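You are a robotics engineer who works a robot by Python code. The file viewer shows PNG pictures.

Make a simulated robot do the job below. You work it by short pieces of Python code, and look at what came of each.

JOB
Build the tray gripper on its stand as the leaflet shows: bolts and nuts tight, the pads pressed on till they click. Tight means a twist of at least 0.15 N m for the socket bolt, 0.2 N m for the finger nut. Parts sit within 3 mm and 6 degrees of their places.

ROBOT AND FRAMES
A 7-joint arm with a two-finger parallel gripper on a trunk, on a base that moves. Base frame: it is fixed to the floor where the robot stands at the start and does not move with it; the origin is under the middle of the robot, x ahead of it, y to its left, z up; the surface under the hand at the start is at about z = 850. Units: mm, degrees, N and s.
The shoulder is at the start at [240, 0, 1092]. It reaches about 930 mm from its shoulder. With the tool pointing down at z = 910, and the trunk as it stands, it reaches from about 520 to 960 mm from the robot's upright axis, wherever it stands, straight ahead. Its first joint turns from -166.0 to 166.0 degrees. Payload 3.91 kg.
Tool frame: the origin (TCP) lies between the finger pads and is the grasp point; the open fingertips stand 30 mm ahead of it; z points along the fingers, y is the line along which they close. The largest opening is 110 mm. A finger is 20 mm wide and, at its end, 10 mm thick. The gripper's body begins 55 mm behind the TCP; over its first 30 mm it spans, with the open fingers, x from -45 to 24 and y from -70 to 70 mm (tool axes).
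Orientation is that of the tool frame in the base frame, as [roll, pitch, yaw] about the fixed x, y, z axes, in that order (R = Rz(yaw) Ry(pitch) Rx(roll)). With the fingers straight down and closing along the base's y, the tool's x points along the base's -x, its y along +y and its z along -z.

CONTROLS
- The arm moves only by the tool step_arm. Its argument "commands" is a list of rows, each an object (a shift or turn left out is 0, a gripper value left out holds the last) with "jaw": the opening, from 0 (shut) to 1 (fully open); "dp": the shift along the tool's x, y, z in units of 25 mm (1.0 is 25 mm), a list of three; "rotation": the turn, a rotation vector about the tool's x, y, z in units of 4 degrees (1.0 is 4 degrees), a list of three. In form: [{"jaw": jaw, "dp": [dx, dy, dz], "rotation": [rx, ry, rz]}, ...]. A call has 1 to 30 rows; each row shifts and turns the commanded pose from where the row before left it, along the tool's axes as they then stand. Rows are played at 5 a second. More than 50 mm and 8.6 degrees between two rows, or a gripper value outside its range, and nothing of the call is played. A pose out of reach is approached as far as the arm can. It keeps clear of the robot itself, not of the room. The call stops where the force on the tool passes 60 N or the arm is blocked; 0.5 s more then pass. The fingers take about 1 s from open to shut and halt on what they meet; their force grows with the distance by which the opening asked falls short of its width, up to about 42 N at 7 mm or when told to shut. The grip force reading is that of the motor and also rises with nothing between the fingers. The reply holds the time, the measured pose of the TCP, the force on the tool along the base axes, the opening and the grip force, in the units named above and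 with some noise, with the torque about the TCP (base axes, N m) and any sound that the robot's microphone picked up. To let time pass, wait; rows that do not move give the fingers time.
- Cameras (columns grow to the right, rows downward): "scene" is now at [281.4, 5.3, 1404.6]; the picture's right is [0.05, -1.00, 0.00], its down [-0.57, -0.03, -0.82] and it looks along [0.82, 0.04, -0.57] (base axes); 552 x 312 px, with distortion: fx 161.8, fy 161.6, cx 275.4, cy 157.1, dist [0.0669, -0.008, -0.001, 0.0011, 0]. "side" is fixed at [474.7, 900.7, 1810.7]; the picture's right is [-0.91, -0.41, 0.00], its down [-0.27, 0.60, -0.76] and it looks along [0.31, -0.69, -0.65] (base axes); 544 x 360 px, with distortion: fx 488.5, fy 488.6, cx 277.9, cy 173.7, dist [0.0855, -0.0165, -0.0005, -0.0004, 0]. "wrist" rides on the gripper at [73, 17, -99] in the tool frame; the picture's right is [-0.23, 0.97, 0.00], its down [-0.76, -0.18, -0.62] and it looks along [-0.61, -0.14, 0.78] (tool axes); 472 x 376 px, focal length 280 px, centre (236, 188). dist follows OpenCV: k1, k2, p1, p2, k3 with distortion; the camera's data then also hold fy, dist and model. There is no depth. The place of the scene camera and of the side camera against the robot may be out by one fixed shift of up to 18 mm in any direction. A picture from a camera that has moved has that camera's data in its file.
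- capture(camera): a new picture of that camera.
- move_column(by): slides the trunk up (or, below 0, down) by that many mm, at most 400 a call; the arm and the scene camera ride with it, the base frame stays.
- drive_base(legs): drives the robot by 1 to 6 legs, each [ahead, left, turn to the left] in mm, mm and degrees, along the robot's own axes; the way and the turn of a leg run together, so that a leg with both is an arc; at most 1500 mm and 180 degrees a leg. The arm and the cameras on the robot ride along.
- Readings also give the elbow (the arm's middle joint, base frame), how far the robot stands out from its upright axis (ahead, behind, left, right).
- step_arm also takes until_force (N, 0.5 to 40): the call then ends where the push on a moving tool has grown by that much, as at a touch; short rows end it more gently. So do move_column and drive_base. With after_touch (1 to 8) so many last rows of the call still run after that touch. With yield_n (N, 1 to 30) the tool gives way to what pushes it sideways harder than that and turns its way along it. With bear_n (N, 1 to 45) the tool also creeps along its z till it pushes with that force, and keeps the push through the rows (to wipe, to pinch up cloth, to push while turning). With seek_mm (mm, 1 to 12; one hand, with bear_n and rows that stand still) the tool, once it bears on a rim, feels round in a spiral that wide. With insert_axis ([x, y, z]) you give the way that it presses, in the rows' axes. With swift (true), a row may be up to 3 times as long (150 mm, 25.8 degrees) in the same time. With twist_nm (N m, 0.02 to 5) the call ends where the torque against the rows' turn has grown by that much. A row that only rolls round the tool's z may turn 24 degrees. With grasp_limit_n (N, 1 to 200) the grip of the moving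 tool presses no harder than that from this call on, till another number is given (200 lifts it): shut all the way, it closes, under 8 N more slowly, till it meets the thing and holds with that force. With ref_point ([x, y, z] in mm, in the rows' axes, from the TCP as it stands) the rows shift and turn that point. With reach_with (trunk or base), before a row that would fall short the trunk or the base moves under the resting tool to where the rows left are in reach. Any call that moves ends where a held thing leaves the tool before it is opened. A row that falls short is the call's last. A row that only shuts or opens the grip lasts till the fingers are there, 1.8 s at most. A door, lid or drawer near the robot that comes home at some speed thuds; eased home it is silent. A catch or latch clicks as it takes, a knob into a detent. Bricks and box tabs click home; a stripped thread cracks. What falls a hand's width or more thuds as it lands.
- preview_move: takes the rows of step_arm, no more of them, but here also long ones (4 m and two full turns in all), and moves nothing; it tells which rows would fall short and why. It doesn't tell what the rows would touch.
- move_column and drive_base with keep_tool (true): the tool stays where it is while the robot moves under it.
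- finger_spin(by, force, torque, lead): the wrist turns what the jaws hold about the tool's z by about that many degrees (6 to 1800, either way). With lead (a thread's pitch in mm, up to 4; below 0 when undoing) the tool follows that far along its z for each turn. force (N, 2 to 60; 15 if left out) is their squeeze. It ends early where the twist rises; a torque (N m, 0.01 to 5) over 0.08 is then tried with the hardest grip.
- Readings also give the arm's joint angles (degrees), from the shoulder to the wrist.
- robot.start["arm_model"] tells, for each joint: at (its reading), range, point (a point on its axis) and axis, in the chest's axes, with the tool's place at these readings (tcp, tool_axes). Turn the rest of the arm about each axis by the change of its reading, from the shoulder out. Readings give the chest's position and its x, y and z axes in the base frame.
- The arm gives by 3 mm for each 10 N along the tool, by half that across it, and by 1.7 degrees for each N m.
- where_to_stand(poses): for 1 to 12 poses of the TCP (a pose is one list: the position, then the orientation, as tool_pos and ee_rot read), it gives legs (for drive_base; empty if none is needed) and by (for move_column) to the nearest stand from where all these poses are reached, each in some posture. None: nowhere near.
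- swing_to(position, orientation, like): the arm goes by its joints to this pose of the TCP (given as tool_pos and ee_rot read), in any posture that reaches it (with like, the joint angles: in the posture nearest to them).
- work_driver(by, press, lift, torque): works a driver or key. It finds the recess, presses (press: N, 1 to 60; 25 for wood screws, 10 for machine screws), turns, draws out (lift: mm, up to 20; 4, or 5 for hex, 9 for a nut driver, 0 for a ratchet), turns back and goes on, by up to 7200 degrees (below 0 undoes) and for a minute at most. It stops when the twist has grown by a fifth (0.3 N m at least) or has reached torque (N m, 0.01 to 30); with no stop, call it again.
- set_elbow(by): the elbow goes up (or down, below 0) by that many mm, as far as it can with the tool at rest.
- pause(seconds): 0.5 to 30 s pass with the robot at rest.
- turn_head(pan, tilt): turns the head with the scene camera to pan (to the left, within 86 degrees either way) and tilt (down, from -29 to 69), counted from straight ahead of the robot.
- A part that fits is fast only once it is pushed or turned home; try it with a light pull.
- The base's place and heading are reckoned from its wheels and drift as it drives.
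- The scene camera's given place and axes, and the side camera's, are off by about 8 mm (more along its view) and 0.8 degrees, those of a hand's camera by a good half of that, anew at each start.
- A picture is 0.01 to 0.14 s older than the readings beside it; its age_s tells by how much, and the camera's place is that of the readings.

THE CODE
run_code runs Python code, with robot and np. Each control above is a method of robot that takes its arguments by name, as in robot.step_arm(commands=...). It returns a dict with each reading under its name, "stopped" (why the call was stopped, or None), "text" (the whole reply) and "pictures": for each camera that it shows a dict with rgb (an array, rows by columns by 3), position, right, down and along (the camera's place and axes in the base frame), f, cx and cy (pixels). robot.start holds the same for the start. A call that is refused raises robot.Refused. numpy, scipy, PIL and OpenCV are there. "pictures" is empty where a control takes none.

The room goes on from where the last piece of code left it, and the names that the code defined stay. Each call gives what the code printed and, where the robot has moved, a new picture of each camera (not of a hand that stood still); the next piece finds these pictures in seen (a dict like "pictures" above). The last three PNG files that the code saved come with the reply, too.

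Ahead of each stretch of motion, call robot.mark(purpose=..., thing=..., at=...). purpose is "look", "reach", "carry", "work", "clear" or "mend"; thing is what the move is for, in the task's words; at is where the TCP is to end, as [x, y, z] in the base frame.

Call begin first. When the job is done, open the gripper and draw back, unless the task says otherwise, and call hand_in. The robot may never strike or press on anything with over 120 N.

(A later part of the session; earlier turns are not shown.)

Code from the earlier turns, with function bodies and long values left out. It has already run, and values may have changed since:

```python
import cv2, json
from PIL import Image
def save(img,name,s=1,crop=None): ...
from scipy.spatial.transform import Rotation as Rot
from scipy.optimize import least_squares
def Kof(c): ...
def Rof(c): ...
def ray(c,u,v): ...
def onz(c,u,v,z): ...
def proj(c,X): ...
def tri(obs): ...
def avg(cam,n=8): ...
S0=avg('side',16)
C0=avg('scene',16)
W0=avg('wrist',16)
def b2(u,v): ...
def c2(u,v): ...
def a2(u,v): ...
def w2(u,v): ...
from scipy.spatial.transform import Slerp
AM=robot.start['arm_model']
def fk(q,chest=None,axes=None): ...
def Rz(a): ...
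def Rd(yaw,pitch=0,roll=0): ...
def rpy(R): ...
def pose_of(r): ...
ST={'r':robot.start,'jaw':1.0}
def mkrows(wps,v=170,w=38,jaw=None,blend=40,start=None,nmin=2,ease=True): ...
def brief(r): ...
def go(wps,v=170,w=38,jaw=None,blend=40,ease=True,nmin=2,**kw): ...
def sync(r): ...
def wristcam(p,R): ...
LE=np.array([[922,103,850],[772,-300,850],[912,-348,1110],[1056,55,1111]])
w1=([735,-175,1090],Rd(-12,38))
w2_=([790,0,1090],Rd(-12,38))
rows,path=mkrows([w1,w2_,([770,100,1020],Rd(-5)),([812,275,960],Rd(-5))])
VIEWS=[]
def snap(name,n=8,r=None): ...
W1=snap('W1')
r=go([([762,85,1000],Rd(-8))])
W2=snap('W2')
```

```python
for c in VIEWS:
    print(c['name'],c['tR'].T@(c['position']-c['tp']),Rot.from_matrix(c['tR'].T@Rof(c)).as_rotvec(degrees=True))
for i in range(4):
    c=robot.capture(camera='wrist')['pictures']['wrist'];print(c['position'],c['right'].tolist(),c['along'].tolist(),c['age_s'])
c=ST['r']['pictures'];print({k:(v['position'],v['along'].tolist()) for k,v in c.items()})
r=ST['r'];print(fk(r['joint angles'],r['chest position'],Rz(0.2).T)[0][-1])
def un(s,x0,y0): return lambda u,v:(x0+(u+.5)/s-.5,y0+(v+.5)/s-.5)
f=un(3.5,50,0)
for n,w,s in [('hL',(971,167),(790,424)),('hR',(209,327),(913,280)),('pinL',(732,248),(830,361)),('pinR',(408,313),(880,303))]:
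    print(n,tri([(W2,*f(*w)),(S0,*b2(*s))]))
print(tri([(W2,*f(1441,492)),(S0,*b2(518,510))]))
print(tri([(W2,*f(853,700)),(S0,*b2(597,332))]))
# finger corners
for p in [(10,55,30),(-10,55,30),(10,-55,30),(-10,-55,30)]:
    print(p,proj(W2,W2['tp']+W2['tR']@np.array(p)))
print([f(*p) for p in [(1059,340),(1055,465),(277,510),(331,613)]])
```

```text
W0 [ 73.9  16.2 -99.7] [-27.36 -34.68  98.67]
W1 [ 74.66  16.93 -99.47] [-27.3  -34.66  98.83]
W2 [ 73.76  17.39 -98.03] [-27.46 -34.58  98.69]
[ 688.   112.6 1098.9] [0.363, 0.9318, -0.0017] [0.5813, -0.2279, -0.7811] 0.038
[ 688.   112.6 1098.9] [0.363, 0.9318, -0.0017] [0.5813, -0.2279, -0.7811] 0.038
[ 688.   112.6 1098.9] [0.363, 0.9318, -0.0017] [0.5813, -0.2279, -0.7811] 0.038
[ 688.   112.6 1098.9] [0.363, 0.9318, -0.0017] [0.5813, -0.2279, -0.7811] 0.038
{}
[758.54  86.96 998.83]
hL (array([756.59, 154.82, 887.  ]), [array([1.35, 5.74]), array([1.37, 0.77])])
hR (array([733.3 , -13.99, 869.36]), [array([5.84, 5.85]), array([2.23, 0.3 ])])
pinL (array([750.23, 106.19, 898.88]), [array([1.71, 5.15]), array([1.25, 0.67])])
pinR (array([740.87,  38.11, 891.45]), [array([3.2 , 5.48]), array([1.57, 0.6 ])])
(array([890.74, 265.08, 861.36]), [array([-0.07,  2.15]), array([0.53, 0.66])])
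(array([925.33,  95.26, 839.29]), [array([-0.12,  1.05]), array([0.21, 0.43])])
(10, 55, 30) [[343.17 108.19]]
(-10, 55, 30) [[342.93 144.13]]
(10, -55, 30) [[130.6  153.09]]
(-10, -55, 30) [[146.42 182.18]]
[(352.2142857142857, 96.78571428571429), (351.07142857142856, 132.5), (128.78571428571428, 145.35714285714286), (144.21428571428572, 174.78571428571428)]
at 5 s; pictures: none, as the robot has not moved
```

```python
a=robot.capture(camera='wrist')['pictures']['wrist']['rgb'];b=robot.capture(camera='wrist')['pictures']['wrist']['rgb'];print('noise',np.abs(a.astype(int)-b).mean())
S2=avg('side',4);C2=avg('scene',4)
ST['p'],ST['R']=pose_of(ST['r'])
r=go([([775,268,985],Rd(-5))],jaw=80)
W3=snap('W3');save(W3['rgb'],'a.png',3,(0,0,472,270))
c=W3;print(c['name'],c['tR'].T@(c['position']-c['tp']),Rot.from_matrix(c['tR'].T@Rof(c)).as_rotvec(degrees=True))
```

```text
noise 3.1446369004688064
t 7.0 pos [778.4, 268.2, 985.6] rot [179.9, -0.3, 175.0] F [-0.2, -0.1, -0.6] T [-0.02, -0.01, 0.03] w 80.0 g 0.0 
  q [-64.7, 94.4, 80.5, 76.3, -92.0, -100.5, -7.2] elb [425.6, 310.2, 1127.1] base [0.5, 1.0, 0.2] chest z 1090.6 stopped: None
  >> joints allow a turn about the tool's z of: [180.0, -160.0]
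  err [3.4 0.2 0.6] [ 0.13  0.29 -0.  ]
W3 [ 75.26  18.03 -98.68] [-27.56 -34.49  98.58]
at 7 s; pictures: scene, wrist, side, a.png
```

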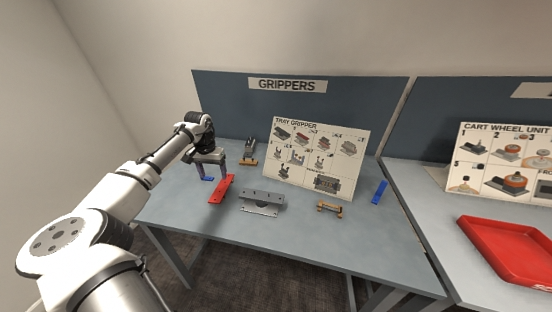

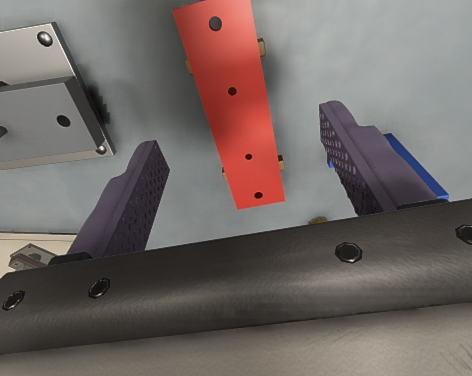

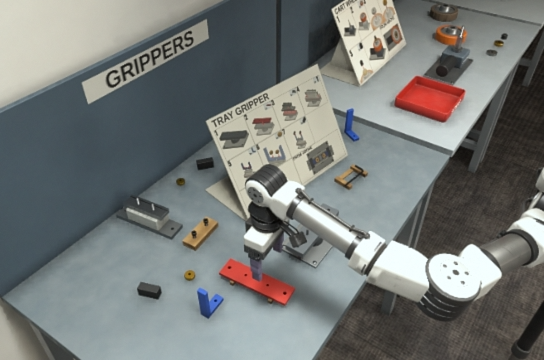

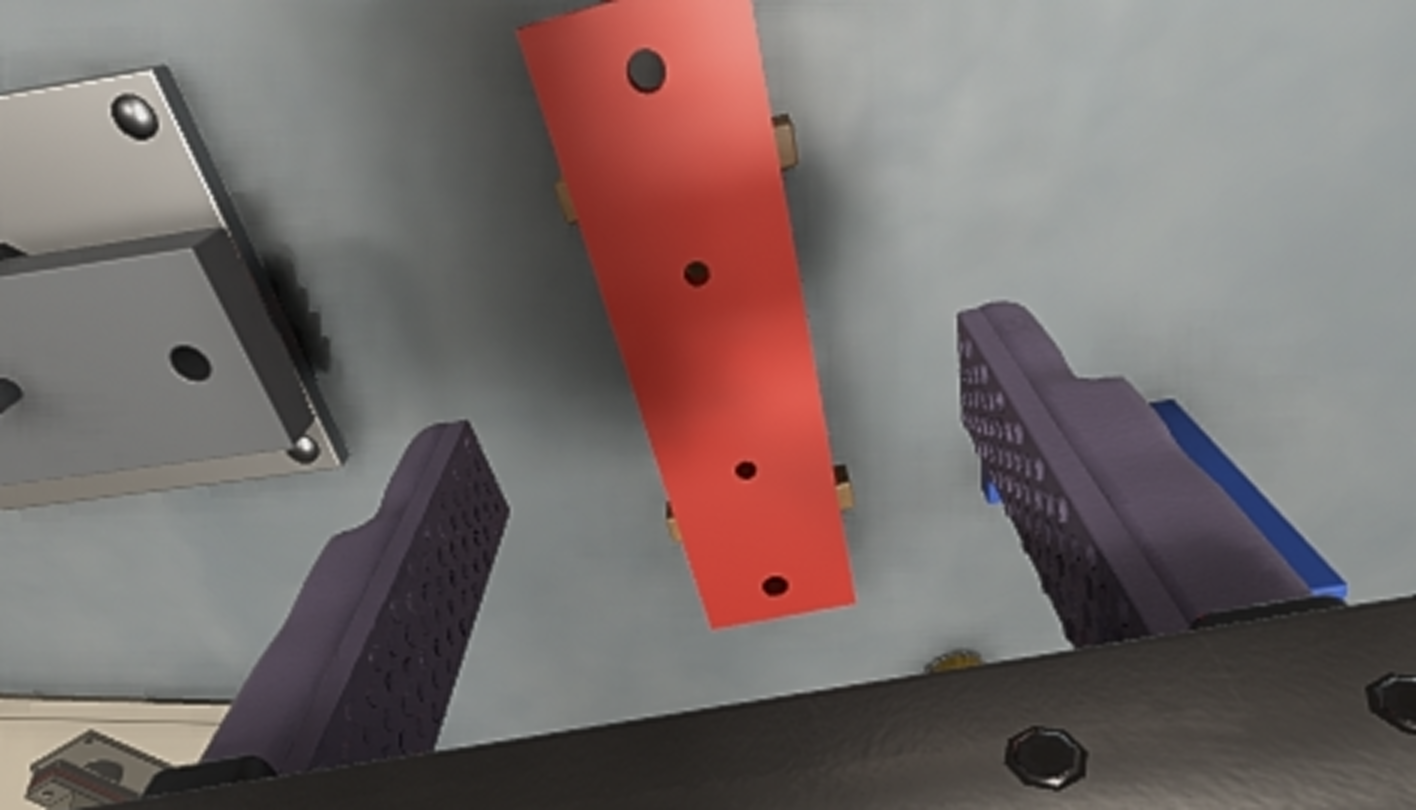

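```python
def blob(c,u,v,rad=8,dark=True,ch=None,frac=0.5):
    im=c['rgbf'] if 'rgbf' in c else c['rgb'].astype(float)
    g=im.mean(2) if ch is None else im@np.array(ch,float)
    s=8;M=np.array([[1/s,0,u-rad],[0,1/s,v-rad]])
    p=cv2.warpAffine(g.astype(np.float32),M,(2*rad*s+1,2*rad*s+1),flags=cv2.INTER_LINEAR|cv2.WARP_INVERSE_MAP,borderMode=cv2.BORDER_REPLICATE)
    if not dark:p=-p
    bg=np.median(np.r_[p[0],p[-1],p[:,0],p[:,-1]]);m=rad*s
    fg=np.median(p[m-6:m+7,m-6:m+7]);mask=(p<bg+(fg-bg)*frac).astype(np.uint8)
    n,lab=cv2.connectedComponents(mask);k=lab[m,m]
    if k==0: print('blob miss');return (u,v)
    pts=np.argwhere(lab==k)[:,::-1];h=cv2.convexHull(pts.astype(np.int32));mo=cv2.moments(h)
    return (u-rad+mo['m10']/mo['m00']/s,v-rad+mo['m01']/mo['m00']/s)
OBS=[]  # view name, point name, u, v, sigma
def ob(vn,pn,uv,sig=0.5):
    global OBS
    OBS=[o for o in OBS if not(o[0]==vn and o[1]==pn)];OBS.append((vn,pn,uv[0],uv[1],sig))
f3=un(3,0,0);f2=un(3.5,50,0)
for n,p,rad in [('r1',(775,585),7),('r2',(746,470),6),('r3',(696,273),7),('r4',(646,71),11)]: ob('W3',n,blob(W3,*f3(*p),rad,ch=[1,0,0]),.25)
ob('W3','hL',blob(W3,*f3(190,362),10),.25)
for n,p in [('rFR',(711,629)),('rFL',(856,602)),('rNR',(517,31)),('sNL',(192,247)),('sFL',(288,451)),('bFL',(341,466)),('bNL',(154,69))]: ob('W3',n,f3(*p))
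ob('W2','hL',f2(971.5,167.5),.4);ob('W2','hR',blob(W2,*f2(209,327),10),.25);ob('W2','r1',blob(W2,*f2(1441,492),7,ch=[1,0,0]),.25)
for n,p in [('sNR',(82,213)),('sFR',(205,447)),('sFL',(1043,287)),('bFL',(921,363)),('bFR',(365,464)),('leafBL',(853,700)),('pinL',(732,248)),('pinR',(408,313))]: ob('W2',n,f2(*p))
save(W0['rgb'],'a.png',6,(300,60,472,230))
save(W1['rgb'],'b.png',3,(0,0,472,270))
C3=avg('scene',12)
save(C3['rgb'],'c.png',7,(195,110,395,225))
```

```text
at 7 s; pictures: a.png, b.png, c.png
```

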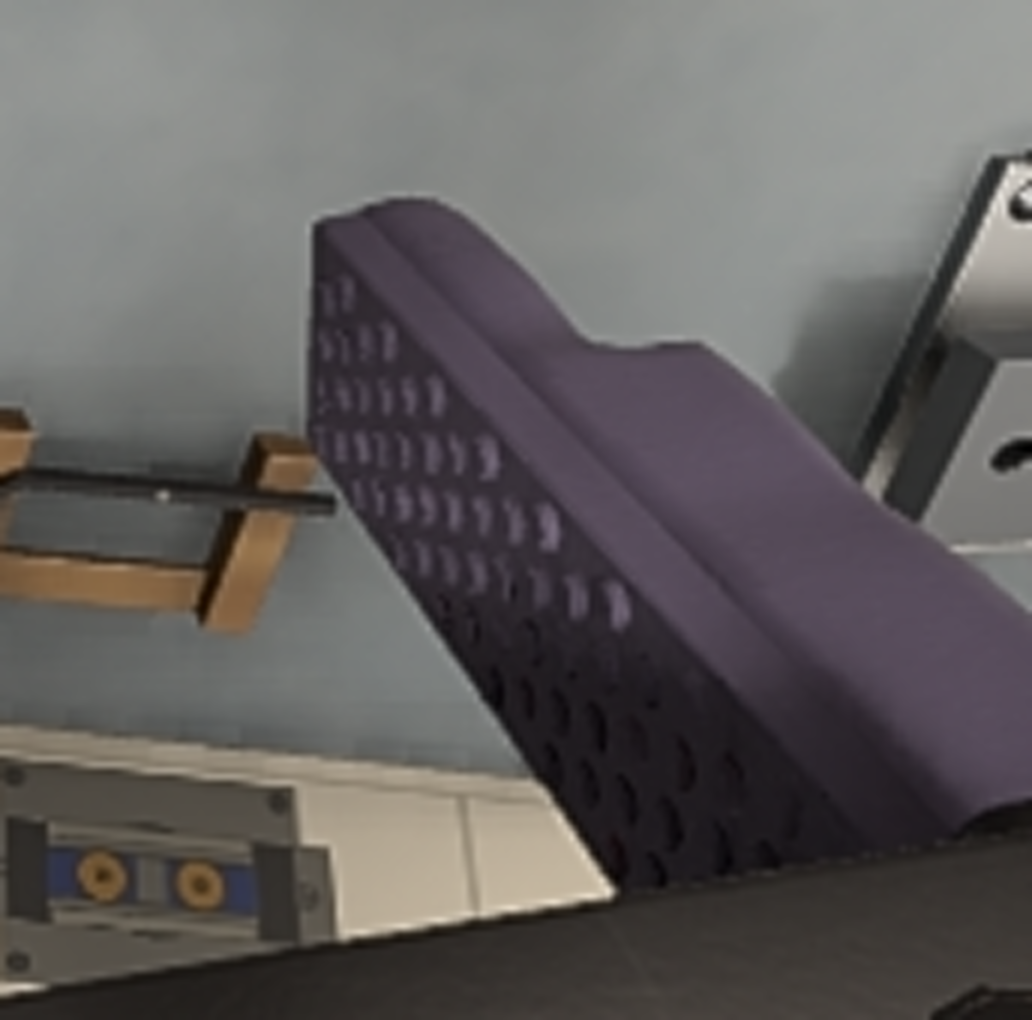

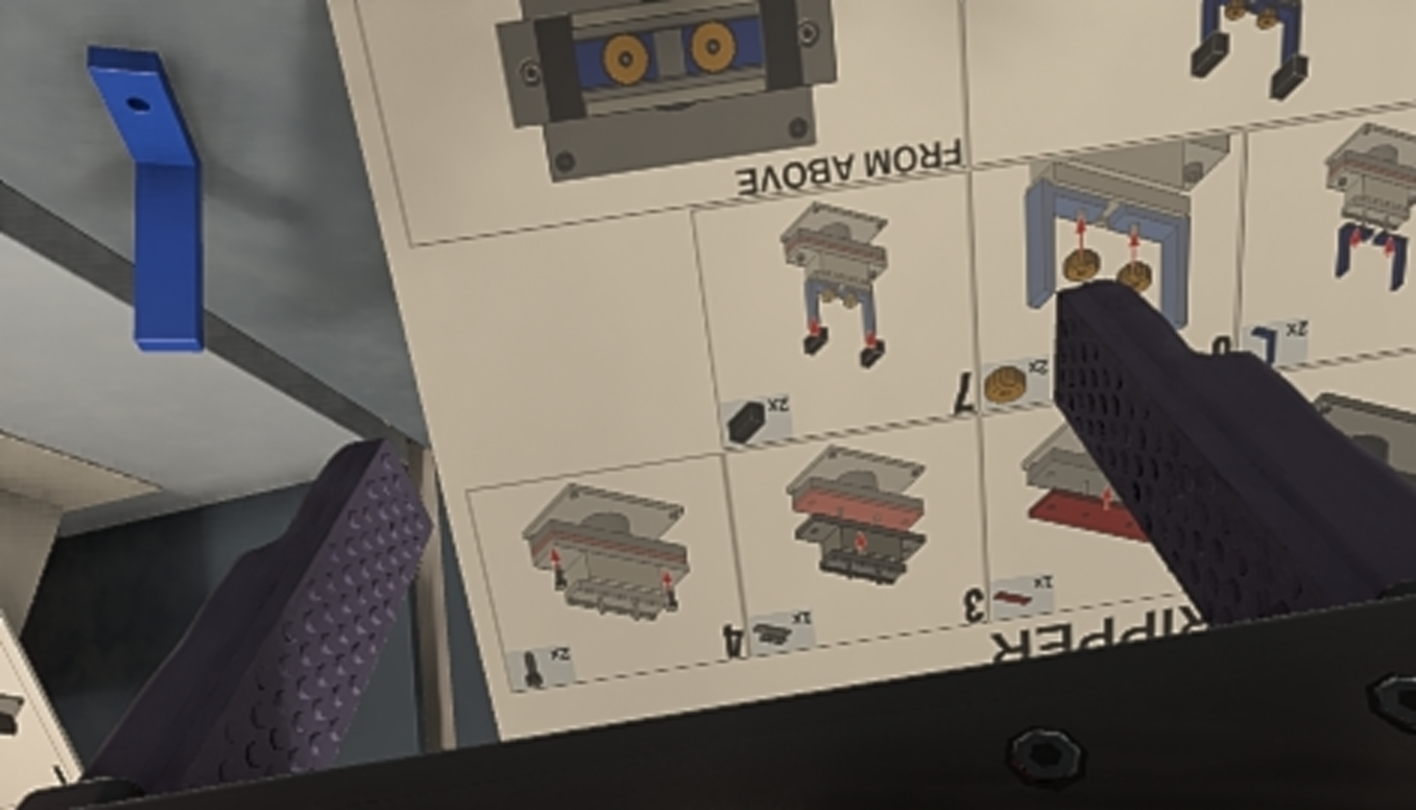

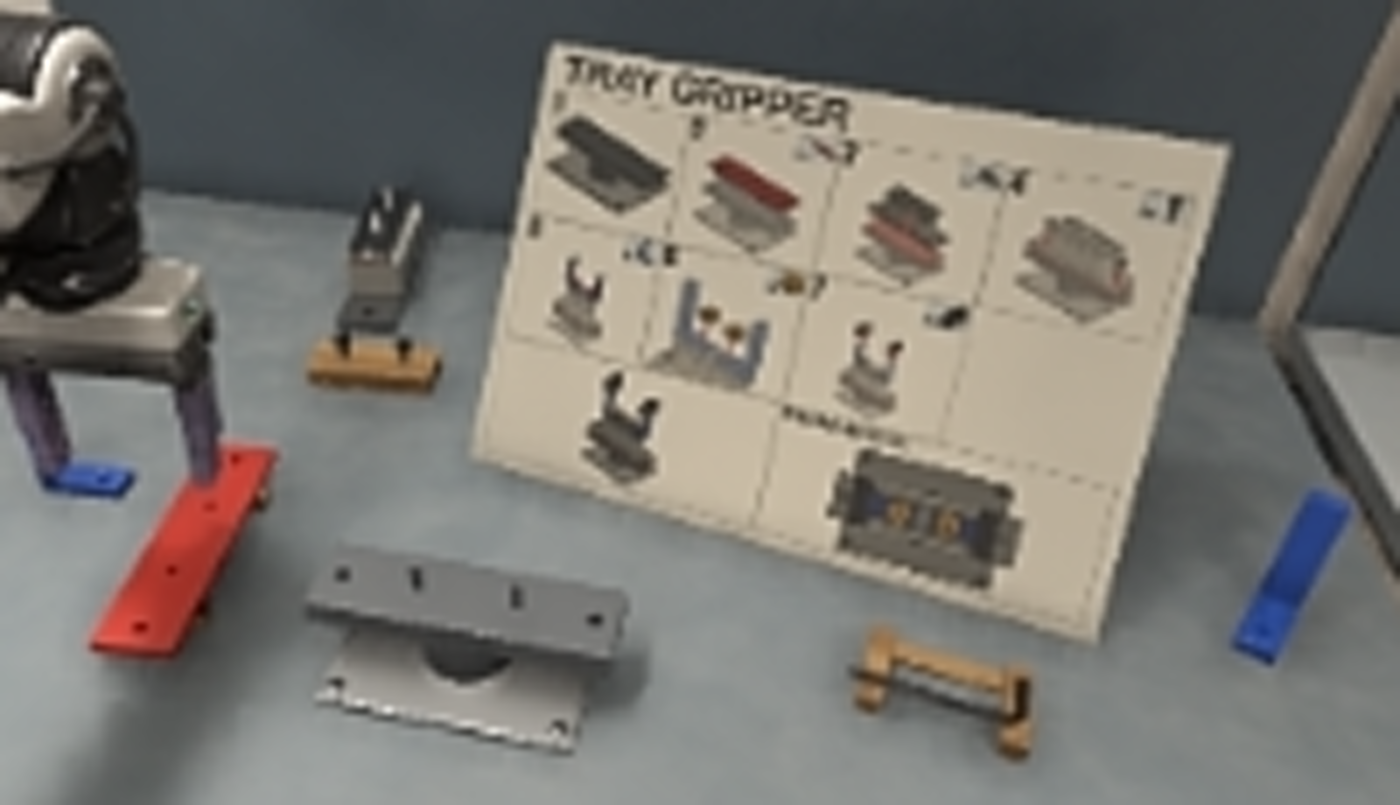

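```python
S0['name']='S0';C3['name']='C3';C0['name']='C0'
FIX={'S0':S0,'C3':C3,'C0':C0}
f0=un(6,300,60);f7=un(7,195,110)
for n,p in [('sNR',(1000,357)),('lnutR',(101,876)),('lnutL',(200,886)),('lscrR',(17,962)),('keytip',(335,505))]: ob('W0',n,f0(*p))
ob('W0','leafBR',w2(340,389));ob('W0','f2h',blob(W0,*w2(133,455),4,ch=[0,0,1]),.3)
for n,p in [('lnutR',(626,59)),('lnutL',(713,47)),('lscrR',(565,161)),('leafTR',(500,741)),('f2h',(138,103))]: ob('W1',n,f3(*p))
for n,p in [('r1',(236,458)),('r2',(210,506)),('r3',(171,570)),('r4',(139,628)),('hL',(343,574)),('hR',(595,620)),('leafBL',(471,455)),('leafBR',(1098,644)),('leafTR',(1230,146)),('leafTL',(551,41)),('f2h',(1263,632)),('lnutL',(900,513)),('lnutR',(947,524)),('bodyhN',(366,312)),('boltL',(343,339)),('boltR',(404,345)),('keytip',(850,671))]: ob('C3',n,f7(*p),.4)
for n,p in [('r1',(518,510)),('r2',(583,540)),('r3',(670,580)),('r4',(739,613)),('hL',(790,424)),('hR',(913,280)),('bodyhN',(290,355)),('f1h',(462,642))]: ob('S0',n,blob(S0,*b2(*p),3),.25)
for n,p in [('leafBL',(597,333)),('boltL',(377,369)),('boltR',(423,319)),('nut1',(358,537)),('pinL',(830,361)),('pinR',(880,303)),('sNL',(812,455)),('sFR',(895,254)),('rFR',(523,473))]: ob('S0',n,b2(*p))
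for n,p in [('leafTR',(735,52)),('leafTL',(65,398)),('leafBR',(915,602)),('f2h',(957,486)),('lnutL',(735,629)),('lnutR',(773,602))]: ob('S0',n,a2(*p))
ob('C0','nut1',c2(217,283));ob('C0','f1h',c2(150,342))
FING=[(1,1,110.1,f2(1059,340)),(-1,1,110.1,f2(1055,465)),(1,-1,110.1,f2(277,510)),(-1,-1,110.1,f2(331,613)),(1,1,80,f3(957,314)),(-1,1,80,f3(962,423)),(1,-1,80,f3(468,420)),(-1,-1,80,f3(510,511))]
def rv(x): return Rot.from_rotvec(np.radians(x)).as_matrix()
def nominal():
    t=np.mean([c['tR'].T@(c['position']-c['tp']) for c in VIEWS],0)
    R=Rot.from_matrix([c['tR'].T@Rof(c) for c in VIEWS]).mean().as_matrix();return t,R
def toolof(c,wc=0.5):
    t,R=nominal();Rc=Rof(c)@R.T;pc=c['position']-Rc@t
    Rm=Rot.from_matrix([Rc,c['tR']]).mean([wc,1-wc]).as_matrix()
    return wc*pc+(1-wc)*c['tp'],Rm
def mkcam(c,p,R):
    d={k:c[k] for k in c if k not in('position','right','down','along')};d.update(position=p,right=R[:,0],down=R[:,1],along=R[:,2]);return d
def fproj(c,p,R,X):
    x=(np.atleast_2d(X)-p)@R;a=x[:,0]/x[:,2];b=x[:,1]/x[:,2]
    if 'dist' in c:
        k1,k2,p1,p2,_=c['dist'];r2=a*a+b*b;k=1+k1*r2+k2*r2*r2
        a,b=a*k+2*p1*a*b+p2*(r2+2*a*a),b*k+p1*(r2+2*b*b)+2*p2*a*b
    return np.c_[c['f']*a+c['cx'],c.get('fy',c['f'])*b+c['cy']]
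CAL={};PT={};CAM={}
SAMEZ=[['r1','r2','r3','r4','rFR','rFL','rNR'],['hL','hR','sNL','sNR','sFL','sFR'],['bFL','bFR','bNL'],['leafBL','leafBR'],['f1h','f2h'],['leafTL','leafTR'],['pinL','pinR'],['boltL','boltR']]
def BA(usefing=True,sp=0.5,sr=0.08,verbose=True,extra=None):
    V={c['name']:c for c in VIEWS if any(o[0]==c['name'] for o in OBS)};t0,R0=nominal()
    pn=sorted({o[1] for o in OBS});vn=list(V);allc={**V,**FIX}
    X0=[]
    for n in pn:
        os_=[(allc[o[0]],o[2],o[3]) for o in OBS if o[1]==n]
        X0.append(PT[n] if n in PT else tri(os_)[0] if len(os_)>1 else onz(*os_[0],865))
    X0=np.array(X0);nv=len(vn)
    grp={k:([pn.index(o[1]) for o in OBS if o[0]==k],np.array([o[2:4] for o in OBS if o[0]==k]),np.array([o[4] for o in OBS if o[0]==k])) for k in allc if any(o[0]==k for o in OBS)}
    base={k:(np.array(c['position']),Rof(c)) for k,c in allc.items()}
    def cams(x):
        out={}
        for i,k in enumerate(vn):
            p,R=base[k];d=x[23+6*i:29+6*i];Rt=R@R0.T
            out[k]=(p+d[:3]+Rt@x[:3],rv(d[3:])@Rt@rv(x[3:6])@R0)
        for k in FIX:
            d=x[6:12] if k[0]=='S' else x[12:18];p,R=base[k];out[k]=(p+d[:3],rv(d[3:])@R)
        return out
    def res(x,rep=False):
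        X=X0+x[23+6*nv:].reshape(-1,3);cs=cams(x);r=[]
        for k,(ix,uv,sg) in grp.items():
            e=fproj(allc[k],*cs[k],X[ix])+x[21:23]-uv;r.append((e/sg[:,None]).ravel())
            if rep:
                for i,ee,s in zip(ix,e,sg):
                    if np.abs(ee).max()>2*s: print('  big',k,pn[i],ee)
        if usefing:
            Fp=np.array([[a*(10+x[18]),b*(w/2+x[19]),30+x[20]] for a,b,w,uv in FING])
            e=fproj(W0,t0+x[:3],rv(x[3:6])@R0,Fp)+x[21:23]-np.array([q[3] for q in FING]);r.append(e.ravel()/.4)
            if rep: print('fing',e.ravel())
        r+= [x[:3]/4,x[3:6]/.4,x[6:9]/12,x[9:12]/.7,x[12:15]/12,x[15:18]/.7,x[18:21]/[1,.5,1],(x[21:23]+.25)/.3,(x[23:23+6*nv].reshape(-1,6)/([sp]*3+[sr]*3)).ravel()]
        for g in SAMEZ:
            z=np.array([X[pn.index(n),2] for n in g if n in pn])
            if len(z)>1:r.append((z-z.mean())/.15)
        if extra: r.append(extra(dict(zip(pn,X))))
        return np.concatenate(r)
    s=least_squares(res,np.zeros(23+6*nv+X0.size),loss='soft_l1',f_scale=2);x=s.x
    sd=np.sqrt(np.diag(np.linalg.pinv(s.jac.T@s.jac)))
    res(x,True);X=X0+x[23+6*nv:].reshape(-1,3)
    print('cost',s.cost,'n',len(s.fun)-len(x),'\nmount',x[:6],'sd',sd[:6],'\nside',x[6:12],'scene',x[12:18],'fing',x[18:21],'pp',x[21:23])
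    CAL.update(dt=x[:3],dR=rv(x[3:6]),t0=t0,R0=R0,pp=x[21:23],side=x[6:12],scene=x[12:18])
    for i,n in enumerate(pn):
        PT[n]=X[i]
        if verbose: print(n,X[i],sd[23+6*nv+3*i:26+6*nv+3*i])
    for k,(p,R) in cams(x).items():
        CAM[k]=mkcam(allc[k],p,R);CAM[k]['cx']+=x[21];CAM[k]['cy']+=x[22]
    for i,k in enumerate(vn): print(k,x[23+6*i:29+6*i])
BA(False,verbose=False);BA(True)
```

```text
big C3 leafTL [0.35 1.02]
cost 25.14455988127707 n 84 
mount [-6.9   0.54  1.1  -0.15 -0.06  0.04] sd [2.54 3.46 1.96 0.17 0.23 0.12] 
side [ 6.06 -4.35  9.41 -0.15  0.63  0.12] scene [11.14 -6.21 -1.9  -0.1  -0.13  0.04] fing [ 0.  0. -0.] pp [-0.23 -0.27]
W0 [-0.   -0.1   0.01  0.    0.01 -0.05]
W1 [-0.02  0.21  0.2  -0.02 -0.03  0.04]
W2 [-0.02 -0.1  -0.01 -0.01  0.01  0.  ]
W3 [ 0.01  0.01 -0.21  0.    0.01  0.01]
  big C3 leafTL [0.36 1.02]
fing [-0.14  0.14  0.05  1.09 -0.36  0.17  0.06  0.08 -0.04 -0.14  0.09 -0.95  0.17 -0.1   0.16 -0.23]
cost 32.58232537498594 n 100 
mount [-6.55 -2.76  2.7  -0.13 -0.02  0.05] sd [0.62 0.43 1.06 0.14 0.2  0.09] 
side [ 5.37 -7.54  7.87 -0.16  0.65  0.14] scene [10.64 -9.32 -3.33 -0.12 -0.1   0.04] fing [-0.46  0.49 -0.46] pp [-0.25 -0.27]
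bFL [809.07 137.39 855.16] [0.95 0.71 1.51]
bFR [782.44  -9.11 855.16] [1.05 1.12 1.53]
bNL [701.37 157.24 855.16] [0.82 0.84 1.53]
bodyhN [1087.92  202.53  860.95] [2.55 2.06 3.23]
boltL [1016.95  205.13  882.48] [2.21 1.74 2.5 ]
boltR [1012.8   155.37  882.48] [2.22 1.8  2.5 ]
f1h [874.79 346.02 858.27] [1.26 1.35 1.84]
f2h [ 780.55 -400.66  858.27] [1.55 1.35 1.83]
hL [755.13 148.75 898.3 ] [0.7  0.55 1.17]
hR [728.39  -1.15 898.36] [0.75 0.8  1.18]
keytip [ 726.65 -147.99  867.42] [2.5  1.35 3.55]
leafBL [917.12  93.39 851.84] [1.7  0.9  1.94]
leafBR [ 769.9  -301.18  851.84] [1.68 1.31 1.95]
leafTL [1060.3    39.81 1108.23] [2.33 1.98 1.62]
leafTR [ 913.22 -358.25 1108.18] [2.49 2.1  1.61]
lnutL [ 833.25 -191.71  893.34] [1.67 0.9  1.82]
lnutR [ 823.37 -219.95  892.65] [1.66 0.95 1.84]
lscrR [ 827.13 -249.61  917.9 ] [2.22 1.08 2.19]
nut1 [968.19 308.46 859.6 ] [2.33 1.96 3.36]
pinL [747.93 103.33 913.76] [0.88 0.58 2.13]
pinR [737.06  43.54 913.76] [0.84 0.96 2.13]
r1 [887.8  256.09 868.32] [1.07 0.65 1.43]
r2 [841.69 259.61 868.34] [0.95 0.62 1.44]
r3 [781.74 264.18 868.35] [0.77 0.58 1.44]
r4 [735.86 267.75 868.34] [0.72 0.56 1.44]
rFL [903.09 280.18 868.34] [1.36 0.81 1.44]
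rFR [899.28 230.19 868.35] [1.32 0.83 1.44]
rNR [720.23 244.07 868.34] [0.76 0.63 1.44]
sFL [781.91 157.46 898.46] [0.79 0.63 1.18]
sFR [750.12 -18.58 898.37] [0.85 0.97 1.18]
sNL [733.17 167.01 898.37] [0.72 0.64 1.18]
sNR [701.59  -9.92 898.35] [0.78 0.86 1.17]
W0 [-0.   -0.07  0.06  0.01 -0.   -0.04]
W1 [-0.13  0.22  0.12 -0.01 -0.01  0.03]
W2 [ 0.1  -0.13  0.02 -0.02 -0.    0.01]
W3 [ 0.    0.02 -0.21  0.01  0.02  0.01]
at 7 s; pictures: none, as the robot has not moved
```

```python
def onplane(c,u,v,p0,n):
    r=ray(c,u,v);o=c['position'];return o+r*((p0-o)@n)/(r@n)
def hd(d): return np.degrees(np.arctan2(d[1],d[0]))
def ev(a): return np.array([np.cos(np.radians(a)),np.sin(np.radians(a)),0])
nr=ev(-4.39+90)
for p in [(1411,10),(1387,10),(1350,440),(1337,420)]: print(onplane(CAM['W2'],*f2(*p),PT['rFR'],nr))
def cc(c):
    Rt=Rof(c)@CAL['R0'].T;d=mkcam(c,c['position']+Rt@CAL['dt'],Rt@CAL['dR']@CAL['R0']);d['cx']+=CAL['pp'][0];d['cy']+=CAL['pp'][1];return d
def look(name,s=3,crop=(0,0,472,270),fn='a.png',n=8):
    c=snap(name,n);CAM[name]=cc(c);save(c['rgb'],fn,s,crop)
    p,R=toolof(c,1.0);print(name,'tool by cam',p,'vs cmd',p-ST['p'],np.degrees(Rot.from_matrix(R@ST['R'].T).as_rotvec()),'reading-cam',c['tp']-p)
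    return CAM[name]
print([ (toolof(c,1.0)[0],np.array(rpy(toolof(c,1.0)[1]))) for c in VIEWS])
ST['p'],ST['R']=toolof(W3,0.7)
r=go([([805,263,945],Rd(-4.4)),([811.8,261.9,912],Rd(-4.4))],v=120,jaw=68,blend=20)
W4=look('W4')
```

```text
[767.79 240.29 866.37]
[768.53 240.23 858.53]
[862.7  233.   867.84]
[860.24 233.19 861.25]
[(array([ 532.5 , -297.4 , 1164.56]), array([-179.91,    0.  ,  179.99])), (array([ 706.01, -172.47, 1096.1 ]), array([-179.98,   38.95,  168.2 ])), (array([759.2 ,  84.94, 999.97]), array([-179.94,    0.01,  171.81])), (array([777.76, 269.53, 985.33]), array([179.8 ,  -0.26, 175.15]))]
t 8.5 pos [811.2, 261.4, 909.7] rot [179.8, 0.2, 175.5] F [0.9, -0.2, -0.2] T [0.0, -0.01, -0.01] w 68.1 g 0.0 
  q [-59.7, 88.9, 84.8, 70.8, -87.1, -94.4, -6.5] elb [449.4, 295.3, 1089.2] base [0.5, 1.0, 0.2] chest z 1092.5 stopped: None
  >> joints allow a turn about the tool's z of: [170.0, -160.0]
  err [-0.6 -0.5 -2.3] [ 0.18 -0.21 -0.1 ]
W4 tool by cam [811.72 261.17 909.56] vs cmd [-0.08 -0.73 -2.44] [ 0.22 -0.1  -0.08] reading-cam [-0.52  0.23  0.14]
at 9 s; pictures: scene, wrist, side, a.png
```

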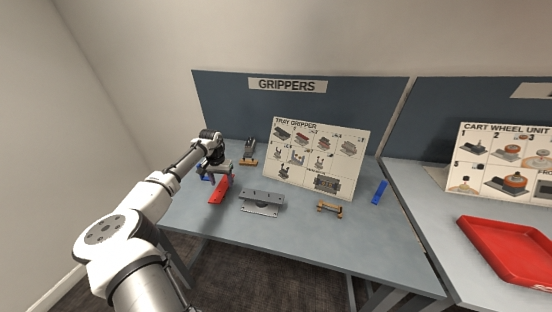

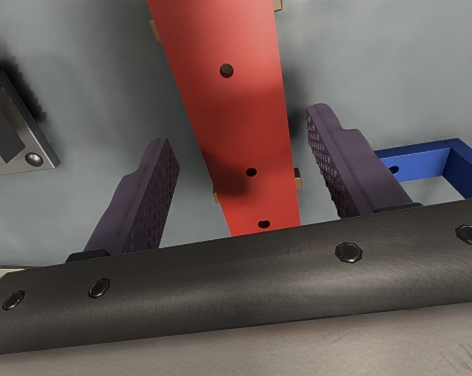

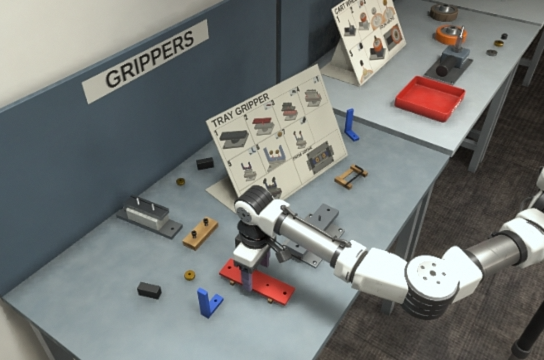

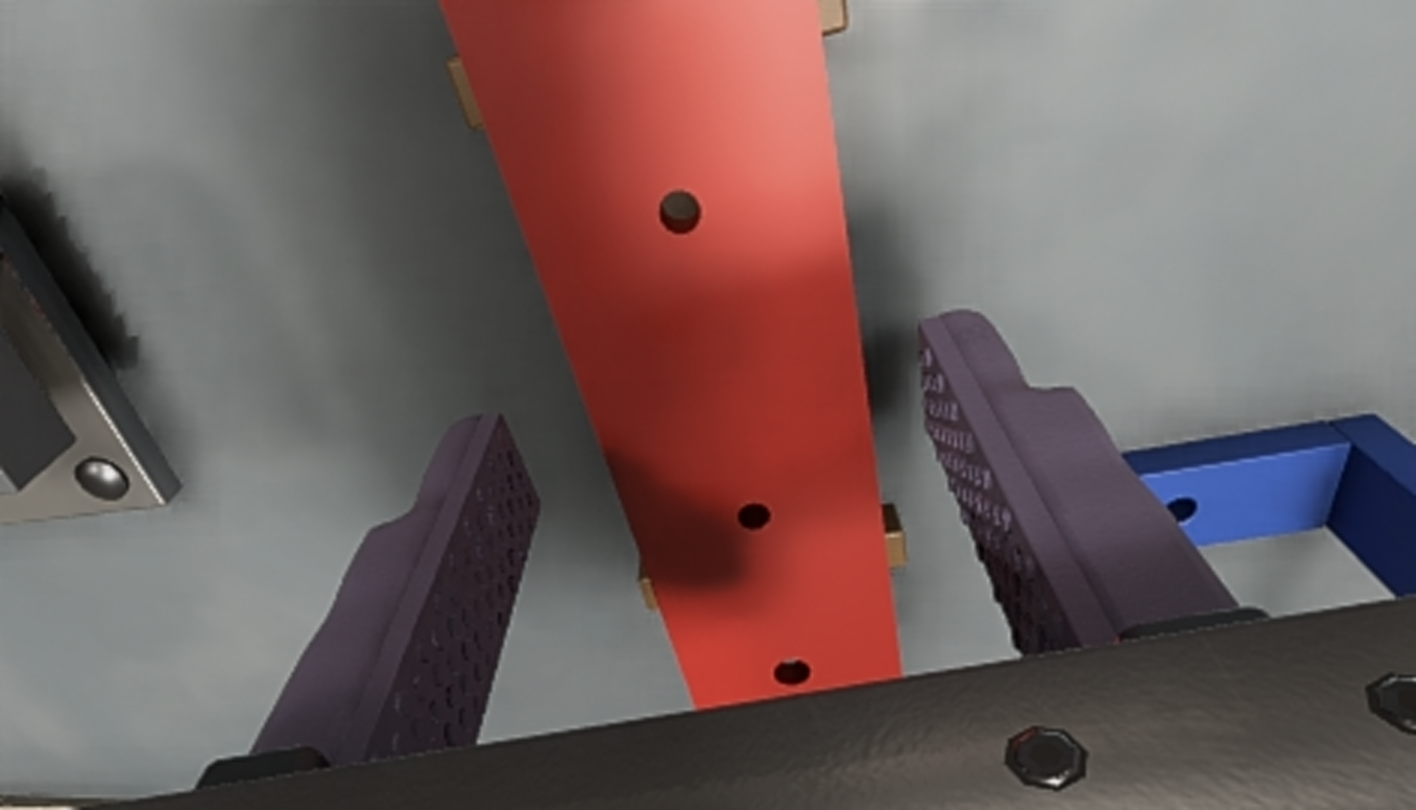

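```python
for n,p,rad in [('r1',(792,671),8),('r2',(754,516),8),('r3',(680,212),11)]: 
    uv=blob(W4,*f3(*p),rad,ch=[1,0,0]);ob('W4',n,uv,.25);print(n,onz(W4,*uv,868.3),PT[n])
ob('W4','bFL',f3(166,503));ob('W4','f1h',f3(1181,510))
FING+=[(1,-1,68,f3(499,413)),(-1,-1,68,f3(541,504)),(1,1,68,f3(918,324))]
BA(verbose=False)
for n in ['r1','r2','r3','r4','hL','hR','pinL','pinR','f1h','leafBL']:print(n,PT[n])
def overlay(c,pts,fn,s=4,crop=(0,0,472,270),lines=None,circ=None,gain=1):
    x0,y0,x1,y1=crop;src=c['rgb'] if gain==1 else (255*(c['rgbf']/255)**(1/gain)).astype(np.uint8)
    im=cv2.resize(src[y0:y1,x0:x1],None,fx=s,fy=s,interpolation=cv2.INTER_CUBIC)
    tr=lambda X:((proj(c,X)-[x0,y0]+.5)*s-.5)
    if pts is not None and len(pts):
        for p in tr(np.array(pts)): cv2.drawMarker(im,tuple(int(round(a)) for a in p),(0,255,0),cv2.MARKER_CROSS,9,1)
    L=list(lines or [])
    for ce,rad in (circ or []): L.append([np.array(ce)+rad*ev(a) for a in range(0,361,10)])
    for l in L: cv2.polylines(im,[(tr(np.array(l))*16).round().astype(np.int32)],False,(0,255,255),1,cv2.LINE_AA,4)
    Image.fromarray(im).save(fn)
Z=np.array([0,0,1.])
overlay(CAM['W2'],[PT['rFR']*a+PT['rNR']*(1-a)-Z*d for a in (.3,.5,.7) for d in (0,6,8)],'a.png',8,(400,0,472,140))
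```

```text
r1 [886.83 256.71 868.3 ] [887.8  256.09 868.32]
r2 [841.11 260.08 868.3 ] [841.69 259.61 868.34]
r3 [781.32 264.92 868.3 ] [781.74 264.18 868.35]
  big C3 leafTL [0.37 1.  ]
fing [-0.19  0.32 -0.    1.21 -0.43  0.21 -0.07  0.08 -0.   -0.    0.11 -0.87  0.01 -0.02 -0.04 -0.2   0.8  -0.1  -0.02  0.07 -0.   -0.52]
cost 36.944660458093885 n 116 
mount [-6.3  -2.56  2.4  -0.09  0.02  0.03] sd [0.56 0.37 1.01 0.12 0.18 0.08] 
side [ 5.16 -6.55  9.04 -0.14  0.68  0.13] scene [ 9.94 -9.39 -3.04 -0.11 -0.09  0.06] fing [-0.46  0.66 -0.36] pp [-0.26 -0.25]
W0 [-0.   -0.08  0.05  0.01  0.   -0.04]
W1 [-0.12  0.2   0.15 -0.01 -0.02  0.03]
W2 [ 0.   -0.07 -0.04 -0.01  0.01  0.01]
W3 [-0.07  0.24 -0.32  0.03  0.03 -0.01]
W4 [ 0.16 -0.26  0.14 -0.03 -0.02  0.03]
r1 [887.44 256.5  868.08]
r2 [841.41 259.91 868.11]
r3 [781.37 264.65 868.12]
r4 [735.4  268.13 868.12]
hL [754.69 149.02 898.25]
hR [727.96  -1.1  898.32]
pinL [747.52 103.55 913.67]
pinR [736.65  43.66 913.67]
f1h [874.61 346.53 858.36]
leafBL [916.74  93.64 851.73]
at 9 s; pictures: a.png
```

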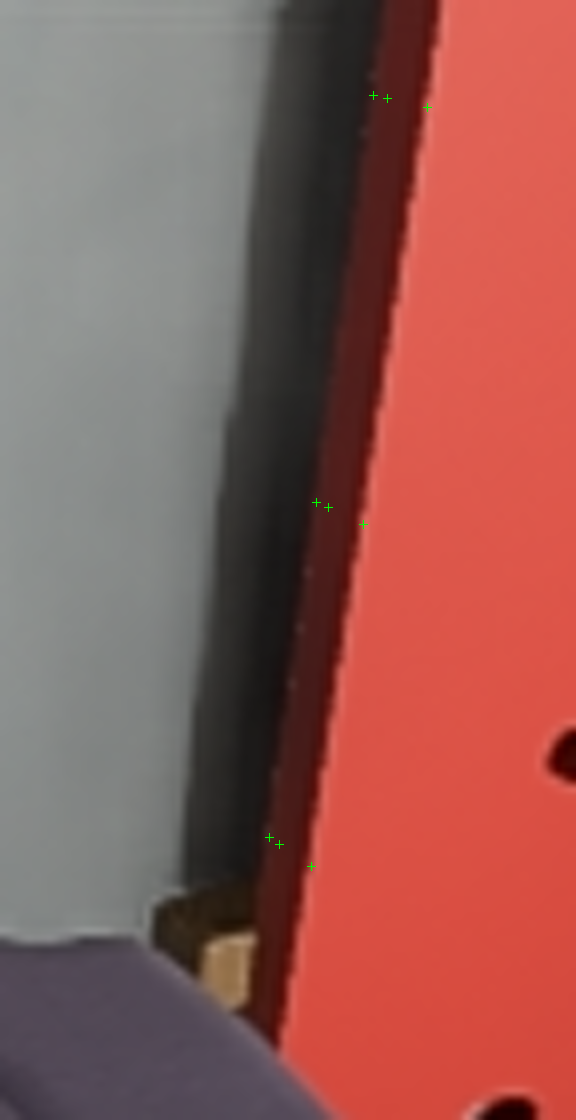

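```python
def grip(w,**kw):
    r=robot.step_arm(commands=[{'jaw':w/110}],**kw);ST['r']=r;brief(r);return r
ST['p']=np.array([811.7,261.2,910.0])
r=go([([811.4,262.3,891.3],Rd(-4.4))],v=60)
r=grip(0)
W5=look('W5')
```

```text
t 9.6 pos [813.4, 261.2, 891.1] rot [-179.7, 0.3, 175.5] F [0.0, 1.0, 0.2] T [-0.02, 0.03, 0.0] w 68.1 g 0.1 
  q [-59.9, 87.2, 85.2, 70.7, -86.0, -93.2, -6.2] elb [451.8, 293.2, 1074.5] base [0.5, 1.0, 0.2] chest z 1092.5 stopped: None
  >> joints allow a turn about the tool's z of: [170.0, -160.0]
  err [ 2.  -1.1 -0.2] [-0.32 -0.28 -0.1 ]
t 10.8 pos [813.4, 261.2, 891.2] rot [-179.7, 0.3, 175.5] F [0.2, 0.0, -0.3] T [0.0, 0.02, 0.0] w 49.0 g 41.7 
  q [-59.9, 87.2, 85.2, 70.7, -86.0, -93.2, -6.2] elb [451.8, 293.2, 1074.5] base [0.5, 1.0, 0.2] chest z 1092.5 stopped: None
  >> mean force: [0.15, -0.3, 0.11]
  >> joints allow a turn about the tool's z of: [170.0, -160.0]
W5 tool by cam [812.15 259.56 891.29] vs cmd [ 0.75 -2.74 -0.01] [-0.34 -0.27 -0.13] reading-cam [ 1.25  1.64 -0.09]
at 11 s; pictures: scene, wrist, side, a.png
```

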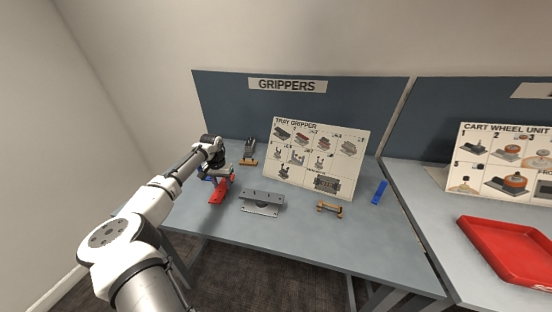

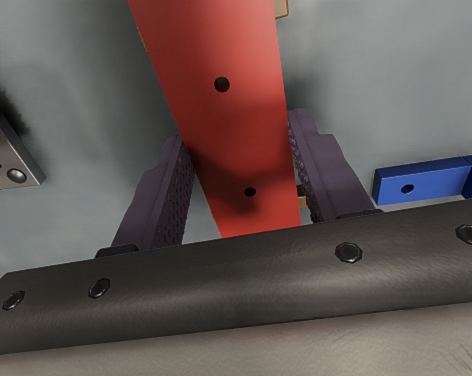

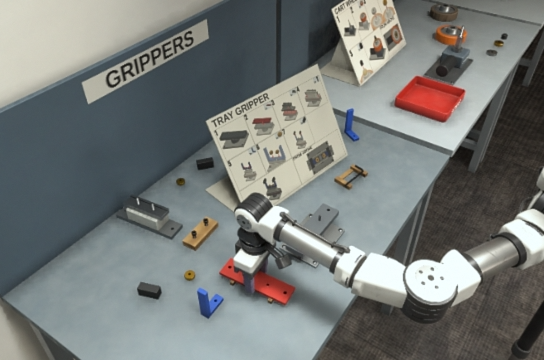

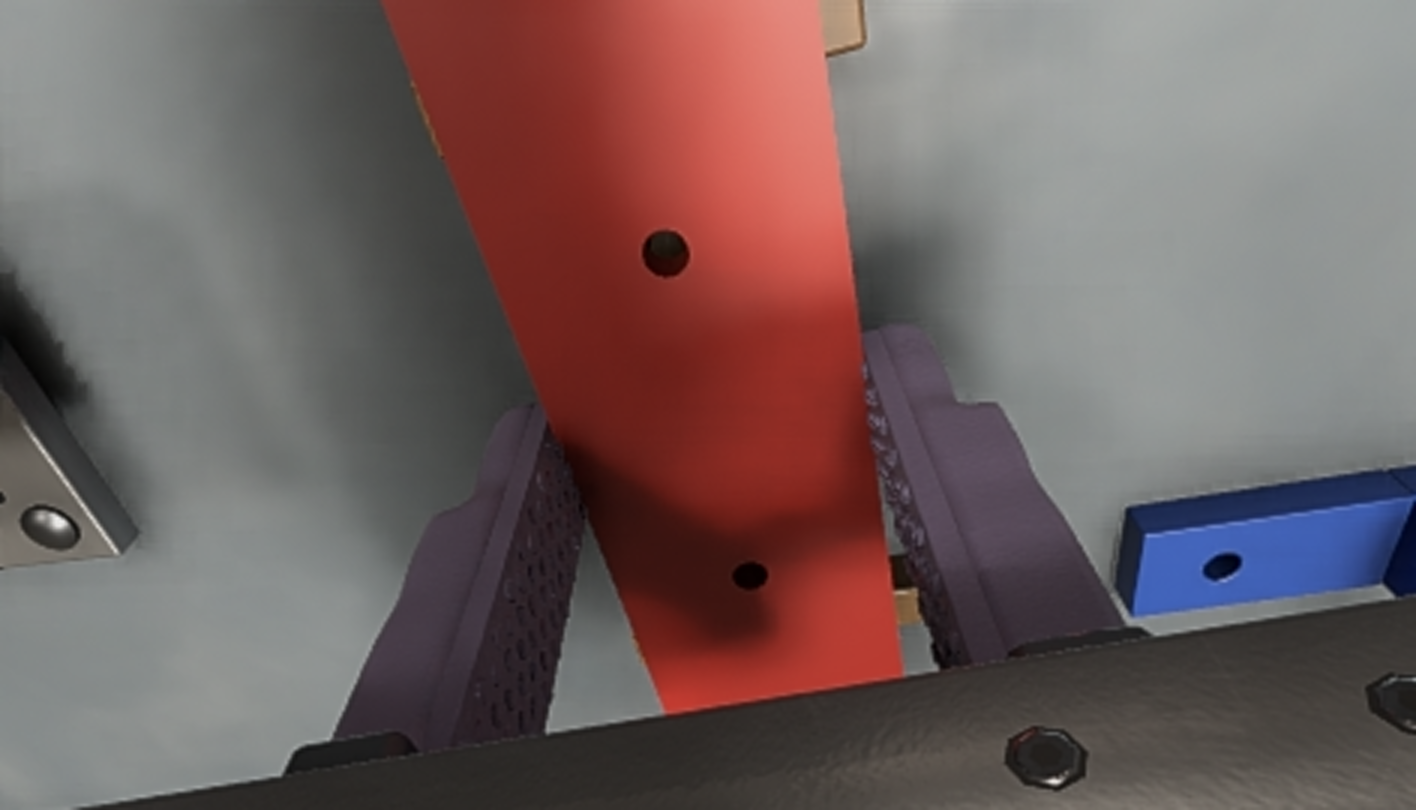

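```python
ob('W5','bFL',f3(119,554));ob('W5','f1h',f3(1222,566.5),.3)
BA(verbose=False,sp=1,sr=.15)
import copy
keep=VIEWS;t0,R0=nominal();calk=(dict(CAL),dict(PT),dict(CAM))
VIEWS=[mkcam(c,c['tp']+c['tR']@t0,c['tR']@R0) for c in keep]
BA(verbose=False,sp=1,sr=.15)
VIEWS=keep;CAL,PT,CAM=calk
for c in VIEWS: print(c['name'],c['tp']-toolof(c,1.)[0],np.degrees(Rot.from_matrix(c['tR']@toolof(c,1.)[1].T).as_rotvec()))
```

```text
big C3 leafTL [0.3  0.95]
fing [-0.19  0.34  0.    1.27 -0.43  0.18 -0.03  0.06 -0.    0.02  0.12 -0.82 -0.02 -0.03 -0.04 -0.21  0.76 -0.11 -0.03  0.07 -0.   -0.5 ]
cost 36.841322449502655 n 120 
mount [-6.36 -2.03  2.39 -0.03 -0.04  0.04] sd [0.65 0.47 1.15 0.15 0.22 0.1 ] 
side [ 4.76 -7.61  6.54 -0.19  0.61  0.13] scene [10.55 -8.41 -3.33 -0.17 -0.12  0.02] fing [-0.44  0.69 -0.41] pp [-0.24 -0.26]
W0 [-0.1  -0.04  0.25  0.06  0.01 -0.08]
W1 [-0.48  0.51  0.38 -0.04 -0.04  0.07]
W2 [ 0.07 -0.3  -0.   -0.03  0.02  0.02]
W3 [ 0.09 -0.26 -0.55 -0.01  0.04 -0.04]
W4 [ 0.21 -0.97  0.17 -0.08 -0.02  0.03]
W5 [ 0.1   1.27 -0.27  0.06  0.    0.1 ]
  big C3 leafTL [0.32 0.98]
fing [-0.2   0.32 -0.    1.25 -0.4   0.2   0.02  0.04 -0.01 -0.    0.13 -0.84 -0.04 -0.01 -0.03 -0.21  0.71 -0.08 -0.04  0.07 -0.   -0.52]
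cost 37.99734769844748 n 120 
mount [-6.13 -1.86  2.18  0.02 -0.12  0.08] sd [0.66 0.47 1.17 0.15 0.22 0.1 ] 
side [ 5.37 -8.21  6.34 -0.2   0.6   0.09] scene [10.79 -8.81 -2.98 -0.13 -0.12  0.02] fing [-0.43  0.73 -0.6 ] pp [-0.28 -0.27]
W0 [ 0.15 -0.23  0.35  0.   -0.04 -0.08]
W1 [-0.85  0.52  0.36 -0.02 -0.02  0.01]
W2 [ 0.63  0.1  -0.28  0.01 -0.01  0.03]
W3 [-0.25  1.   -0.53  0.09  0.05  0.05]
W4 [ 0.96 -1.19  0.11 -0.06 -0.05  0.04]
W5 [-0.72 -0.13 -0.03 -0.02  0.04 -0.01]
W0 [-0.59  0.71 -0.78] [0.09 0.03 0.01]
W1 [ 0.55 -0.   -0.17] [-0.06 -0.01  0.16]
W2 [-0.85 -0.61  0.92] [-0.03  0.05 -0.01]
W3 [ 0.52 -1.72  0.25] [-0.09  0.08 -0.15]
W4 [-0.77 -0.1   0.15] [-0.04 -0.12 -0.03]
W5 [ 1.25  1.64 -0.09] [ 0.01 -0.    0.03]
at 11 s; pictures: none, as the robot has not moved
```

```python
def snap(name,n=8,r=None):
    r=r or ST['r']
    c=avg('wrist',n);c['tp'],c['tR']=pose_of(r);c['name']=name;c['width']=r['width'];c['base']=np.array(r['robot x, y, heading']);c['q']=r['joint angles']
    fuse(c);VIEWS.append(c);return c
T0,R00=nominal()
def nominal(): return T0,R00
def fuse(c):
    c['raw']=(c['position'].copy(),Rof(c));p,R=toolof(c,.5);c['p'],c['R']=p,R;Rc=R@R00
    c.update(position=p+R@T0,right=Rc[:,0],down=Rc[:,1],along=Rc[:,2])
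for c in VIEWS: fuse(c)
BA(verbose=False,sp=.6,sr=.08)
def look(name,s=3,crop=(0,0,472,270),fn='a.png',n=8):
    c=snap(name,n);CAM[name]=cc(c);save(c['rgb'],fn,s,crop)
    print(name,'tool fused',c['p'],'vs cmd',c['p']-ST['p'],np.degrees(Rot.from_matrix(c['R']@ST['R'].T).as_rotvec()),'reading-fused',c['tp']-c['p'])
    return CAM[name]
def tcam(): 
    d=mkcam(W0,T0+CAL['dt'],CAL['dR']@R00);d['cx']+=CAL['pp'][0];d['cy']+=CAL['pp'][1];return d
W5=cc(VIEWS[-1])
a=onz(W5,*blob(W5,*f3(666,253),12,ch=[1,0,0]),868.1);b=onz(W5,*blob(W5,*f3(750,576),9,ch=[1,0,0]),868.1)
print(a,b,np.linalg.norm(a-b),hd(b-a),W5['R'].T@((a+b)/2-W5['p']))
SC=(PT['hL']+PT['hR'])/2;SY=hd(PT['hL']-PT['hR']);print(SC,SY)
tgt=np.array([SC[0],SC[1],950])+ev(SY)*1.0
robot.mark(purpose='carry',thing='red plate',at=[741.5,74.5,929.5])
r=go([([811,262,950],Rd(-4.4),110),([770,150,985],Rd(50)),(tgt+[0,0,22],Rd(SY)),(tgt,None,60)],v=150,blend=25)
W6=look('W6')
```

```text
big C3 leafTL [0.36 1.01]
fing [-0.2   0.31 -0.    1.22 -0.41  0.21  0.    0.06 -0.01 -0.01  0.12 -0.87 -0.03 -0.   -0.03 -0.21  0.74 -0.08 -0.03  0.07 -0.   -0.53]
cost 39.34115354221976 n 120 
mount [-6.23 -1.97  2.19 -0.02 -0.08  0.07] sd [0.57 0.38 1.04 0.12 0.18 0.08] 
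side [ 5.27 -8.07  6.85 -0.18  0.61  0.1 ] scene [10.64 -8.94 -3.19 -0.12 -0.12  0.02] fing [-0.44  0.72 -0.58] pp [-0.27 -0.27]
W0 [ 0.06 -0.09  0.14  0.01 -0.01 -0.04]
W1 [-0.26  0.27  0.16 -0.01 -0.01  0.02]
W2 [ 0.18 -0.12 -0.06 -0.01  0.    0.01]
W3 [-0.21  0.36 -0.43  0.03  0.03 -0.  ]
W4 [ 0.55 -1.11  0.25 -0.05 -0.03  0.01]
W5 [-0.31  0.51 -0.09  0.02  0.01  0.02]
[782.08 262.42 868.1 ] [842.41 257.53 868.1 ] 60.53266601057712 -4.6314957555633605 [ 0.61 -0.32 23.14]
[741.31  73.84 899.29] 79.8722333026461
t 14.7 pos [741.3, 74.7, 952.0] rot [-179.5, -0.1, -100.3] F [1.3, 0.1, -0.2] T [0.01, -0.04, -0.01] w 49.0 g 42.4 
  q [-59.3, 92.4, 82.4, 101.5, -93.8, -96.5, -122.5] elb [454.5, 290.6, 1110.5] base [0.5, 1.0, 0.2] chest z 1089.7 stopped: None
  >> joints allow a turn about the tool's z of: [290.0, -50.0]
  err [-0.19 -0.13  2.  ] [-0.19 -0.47 -0.17]
W6 tool fused [741.36  74.86 951.92] vs cmd [-0.13  0.03  1.92] [-0.23 -0.4  -0.11] reading-fused [-0.06 -0.16  0.08]
at 15 s; pictures: scene, wrist, side, a.png
```

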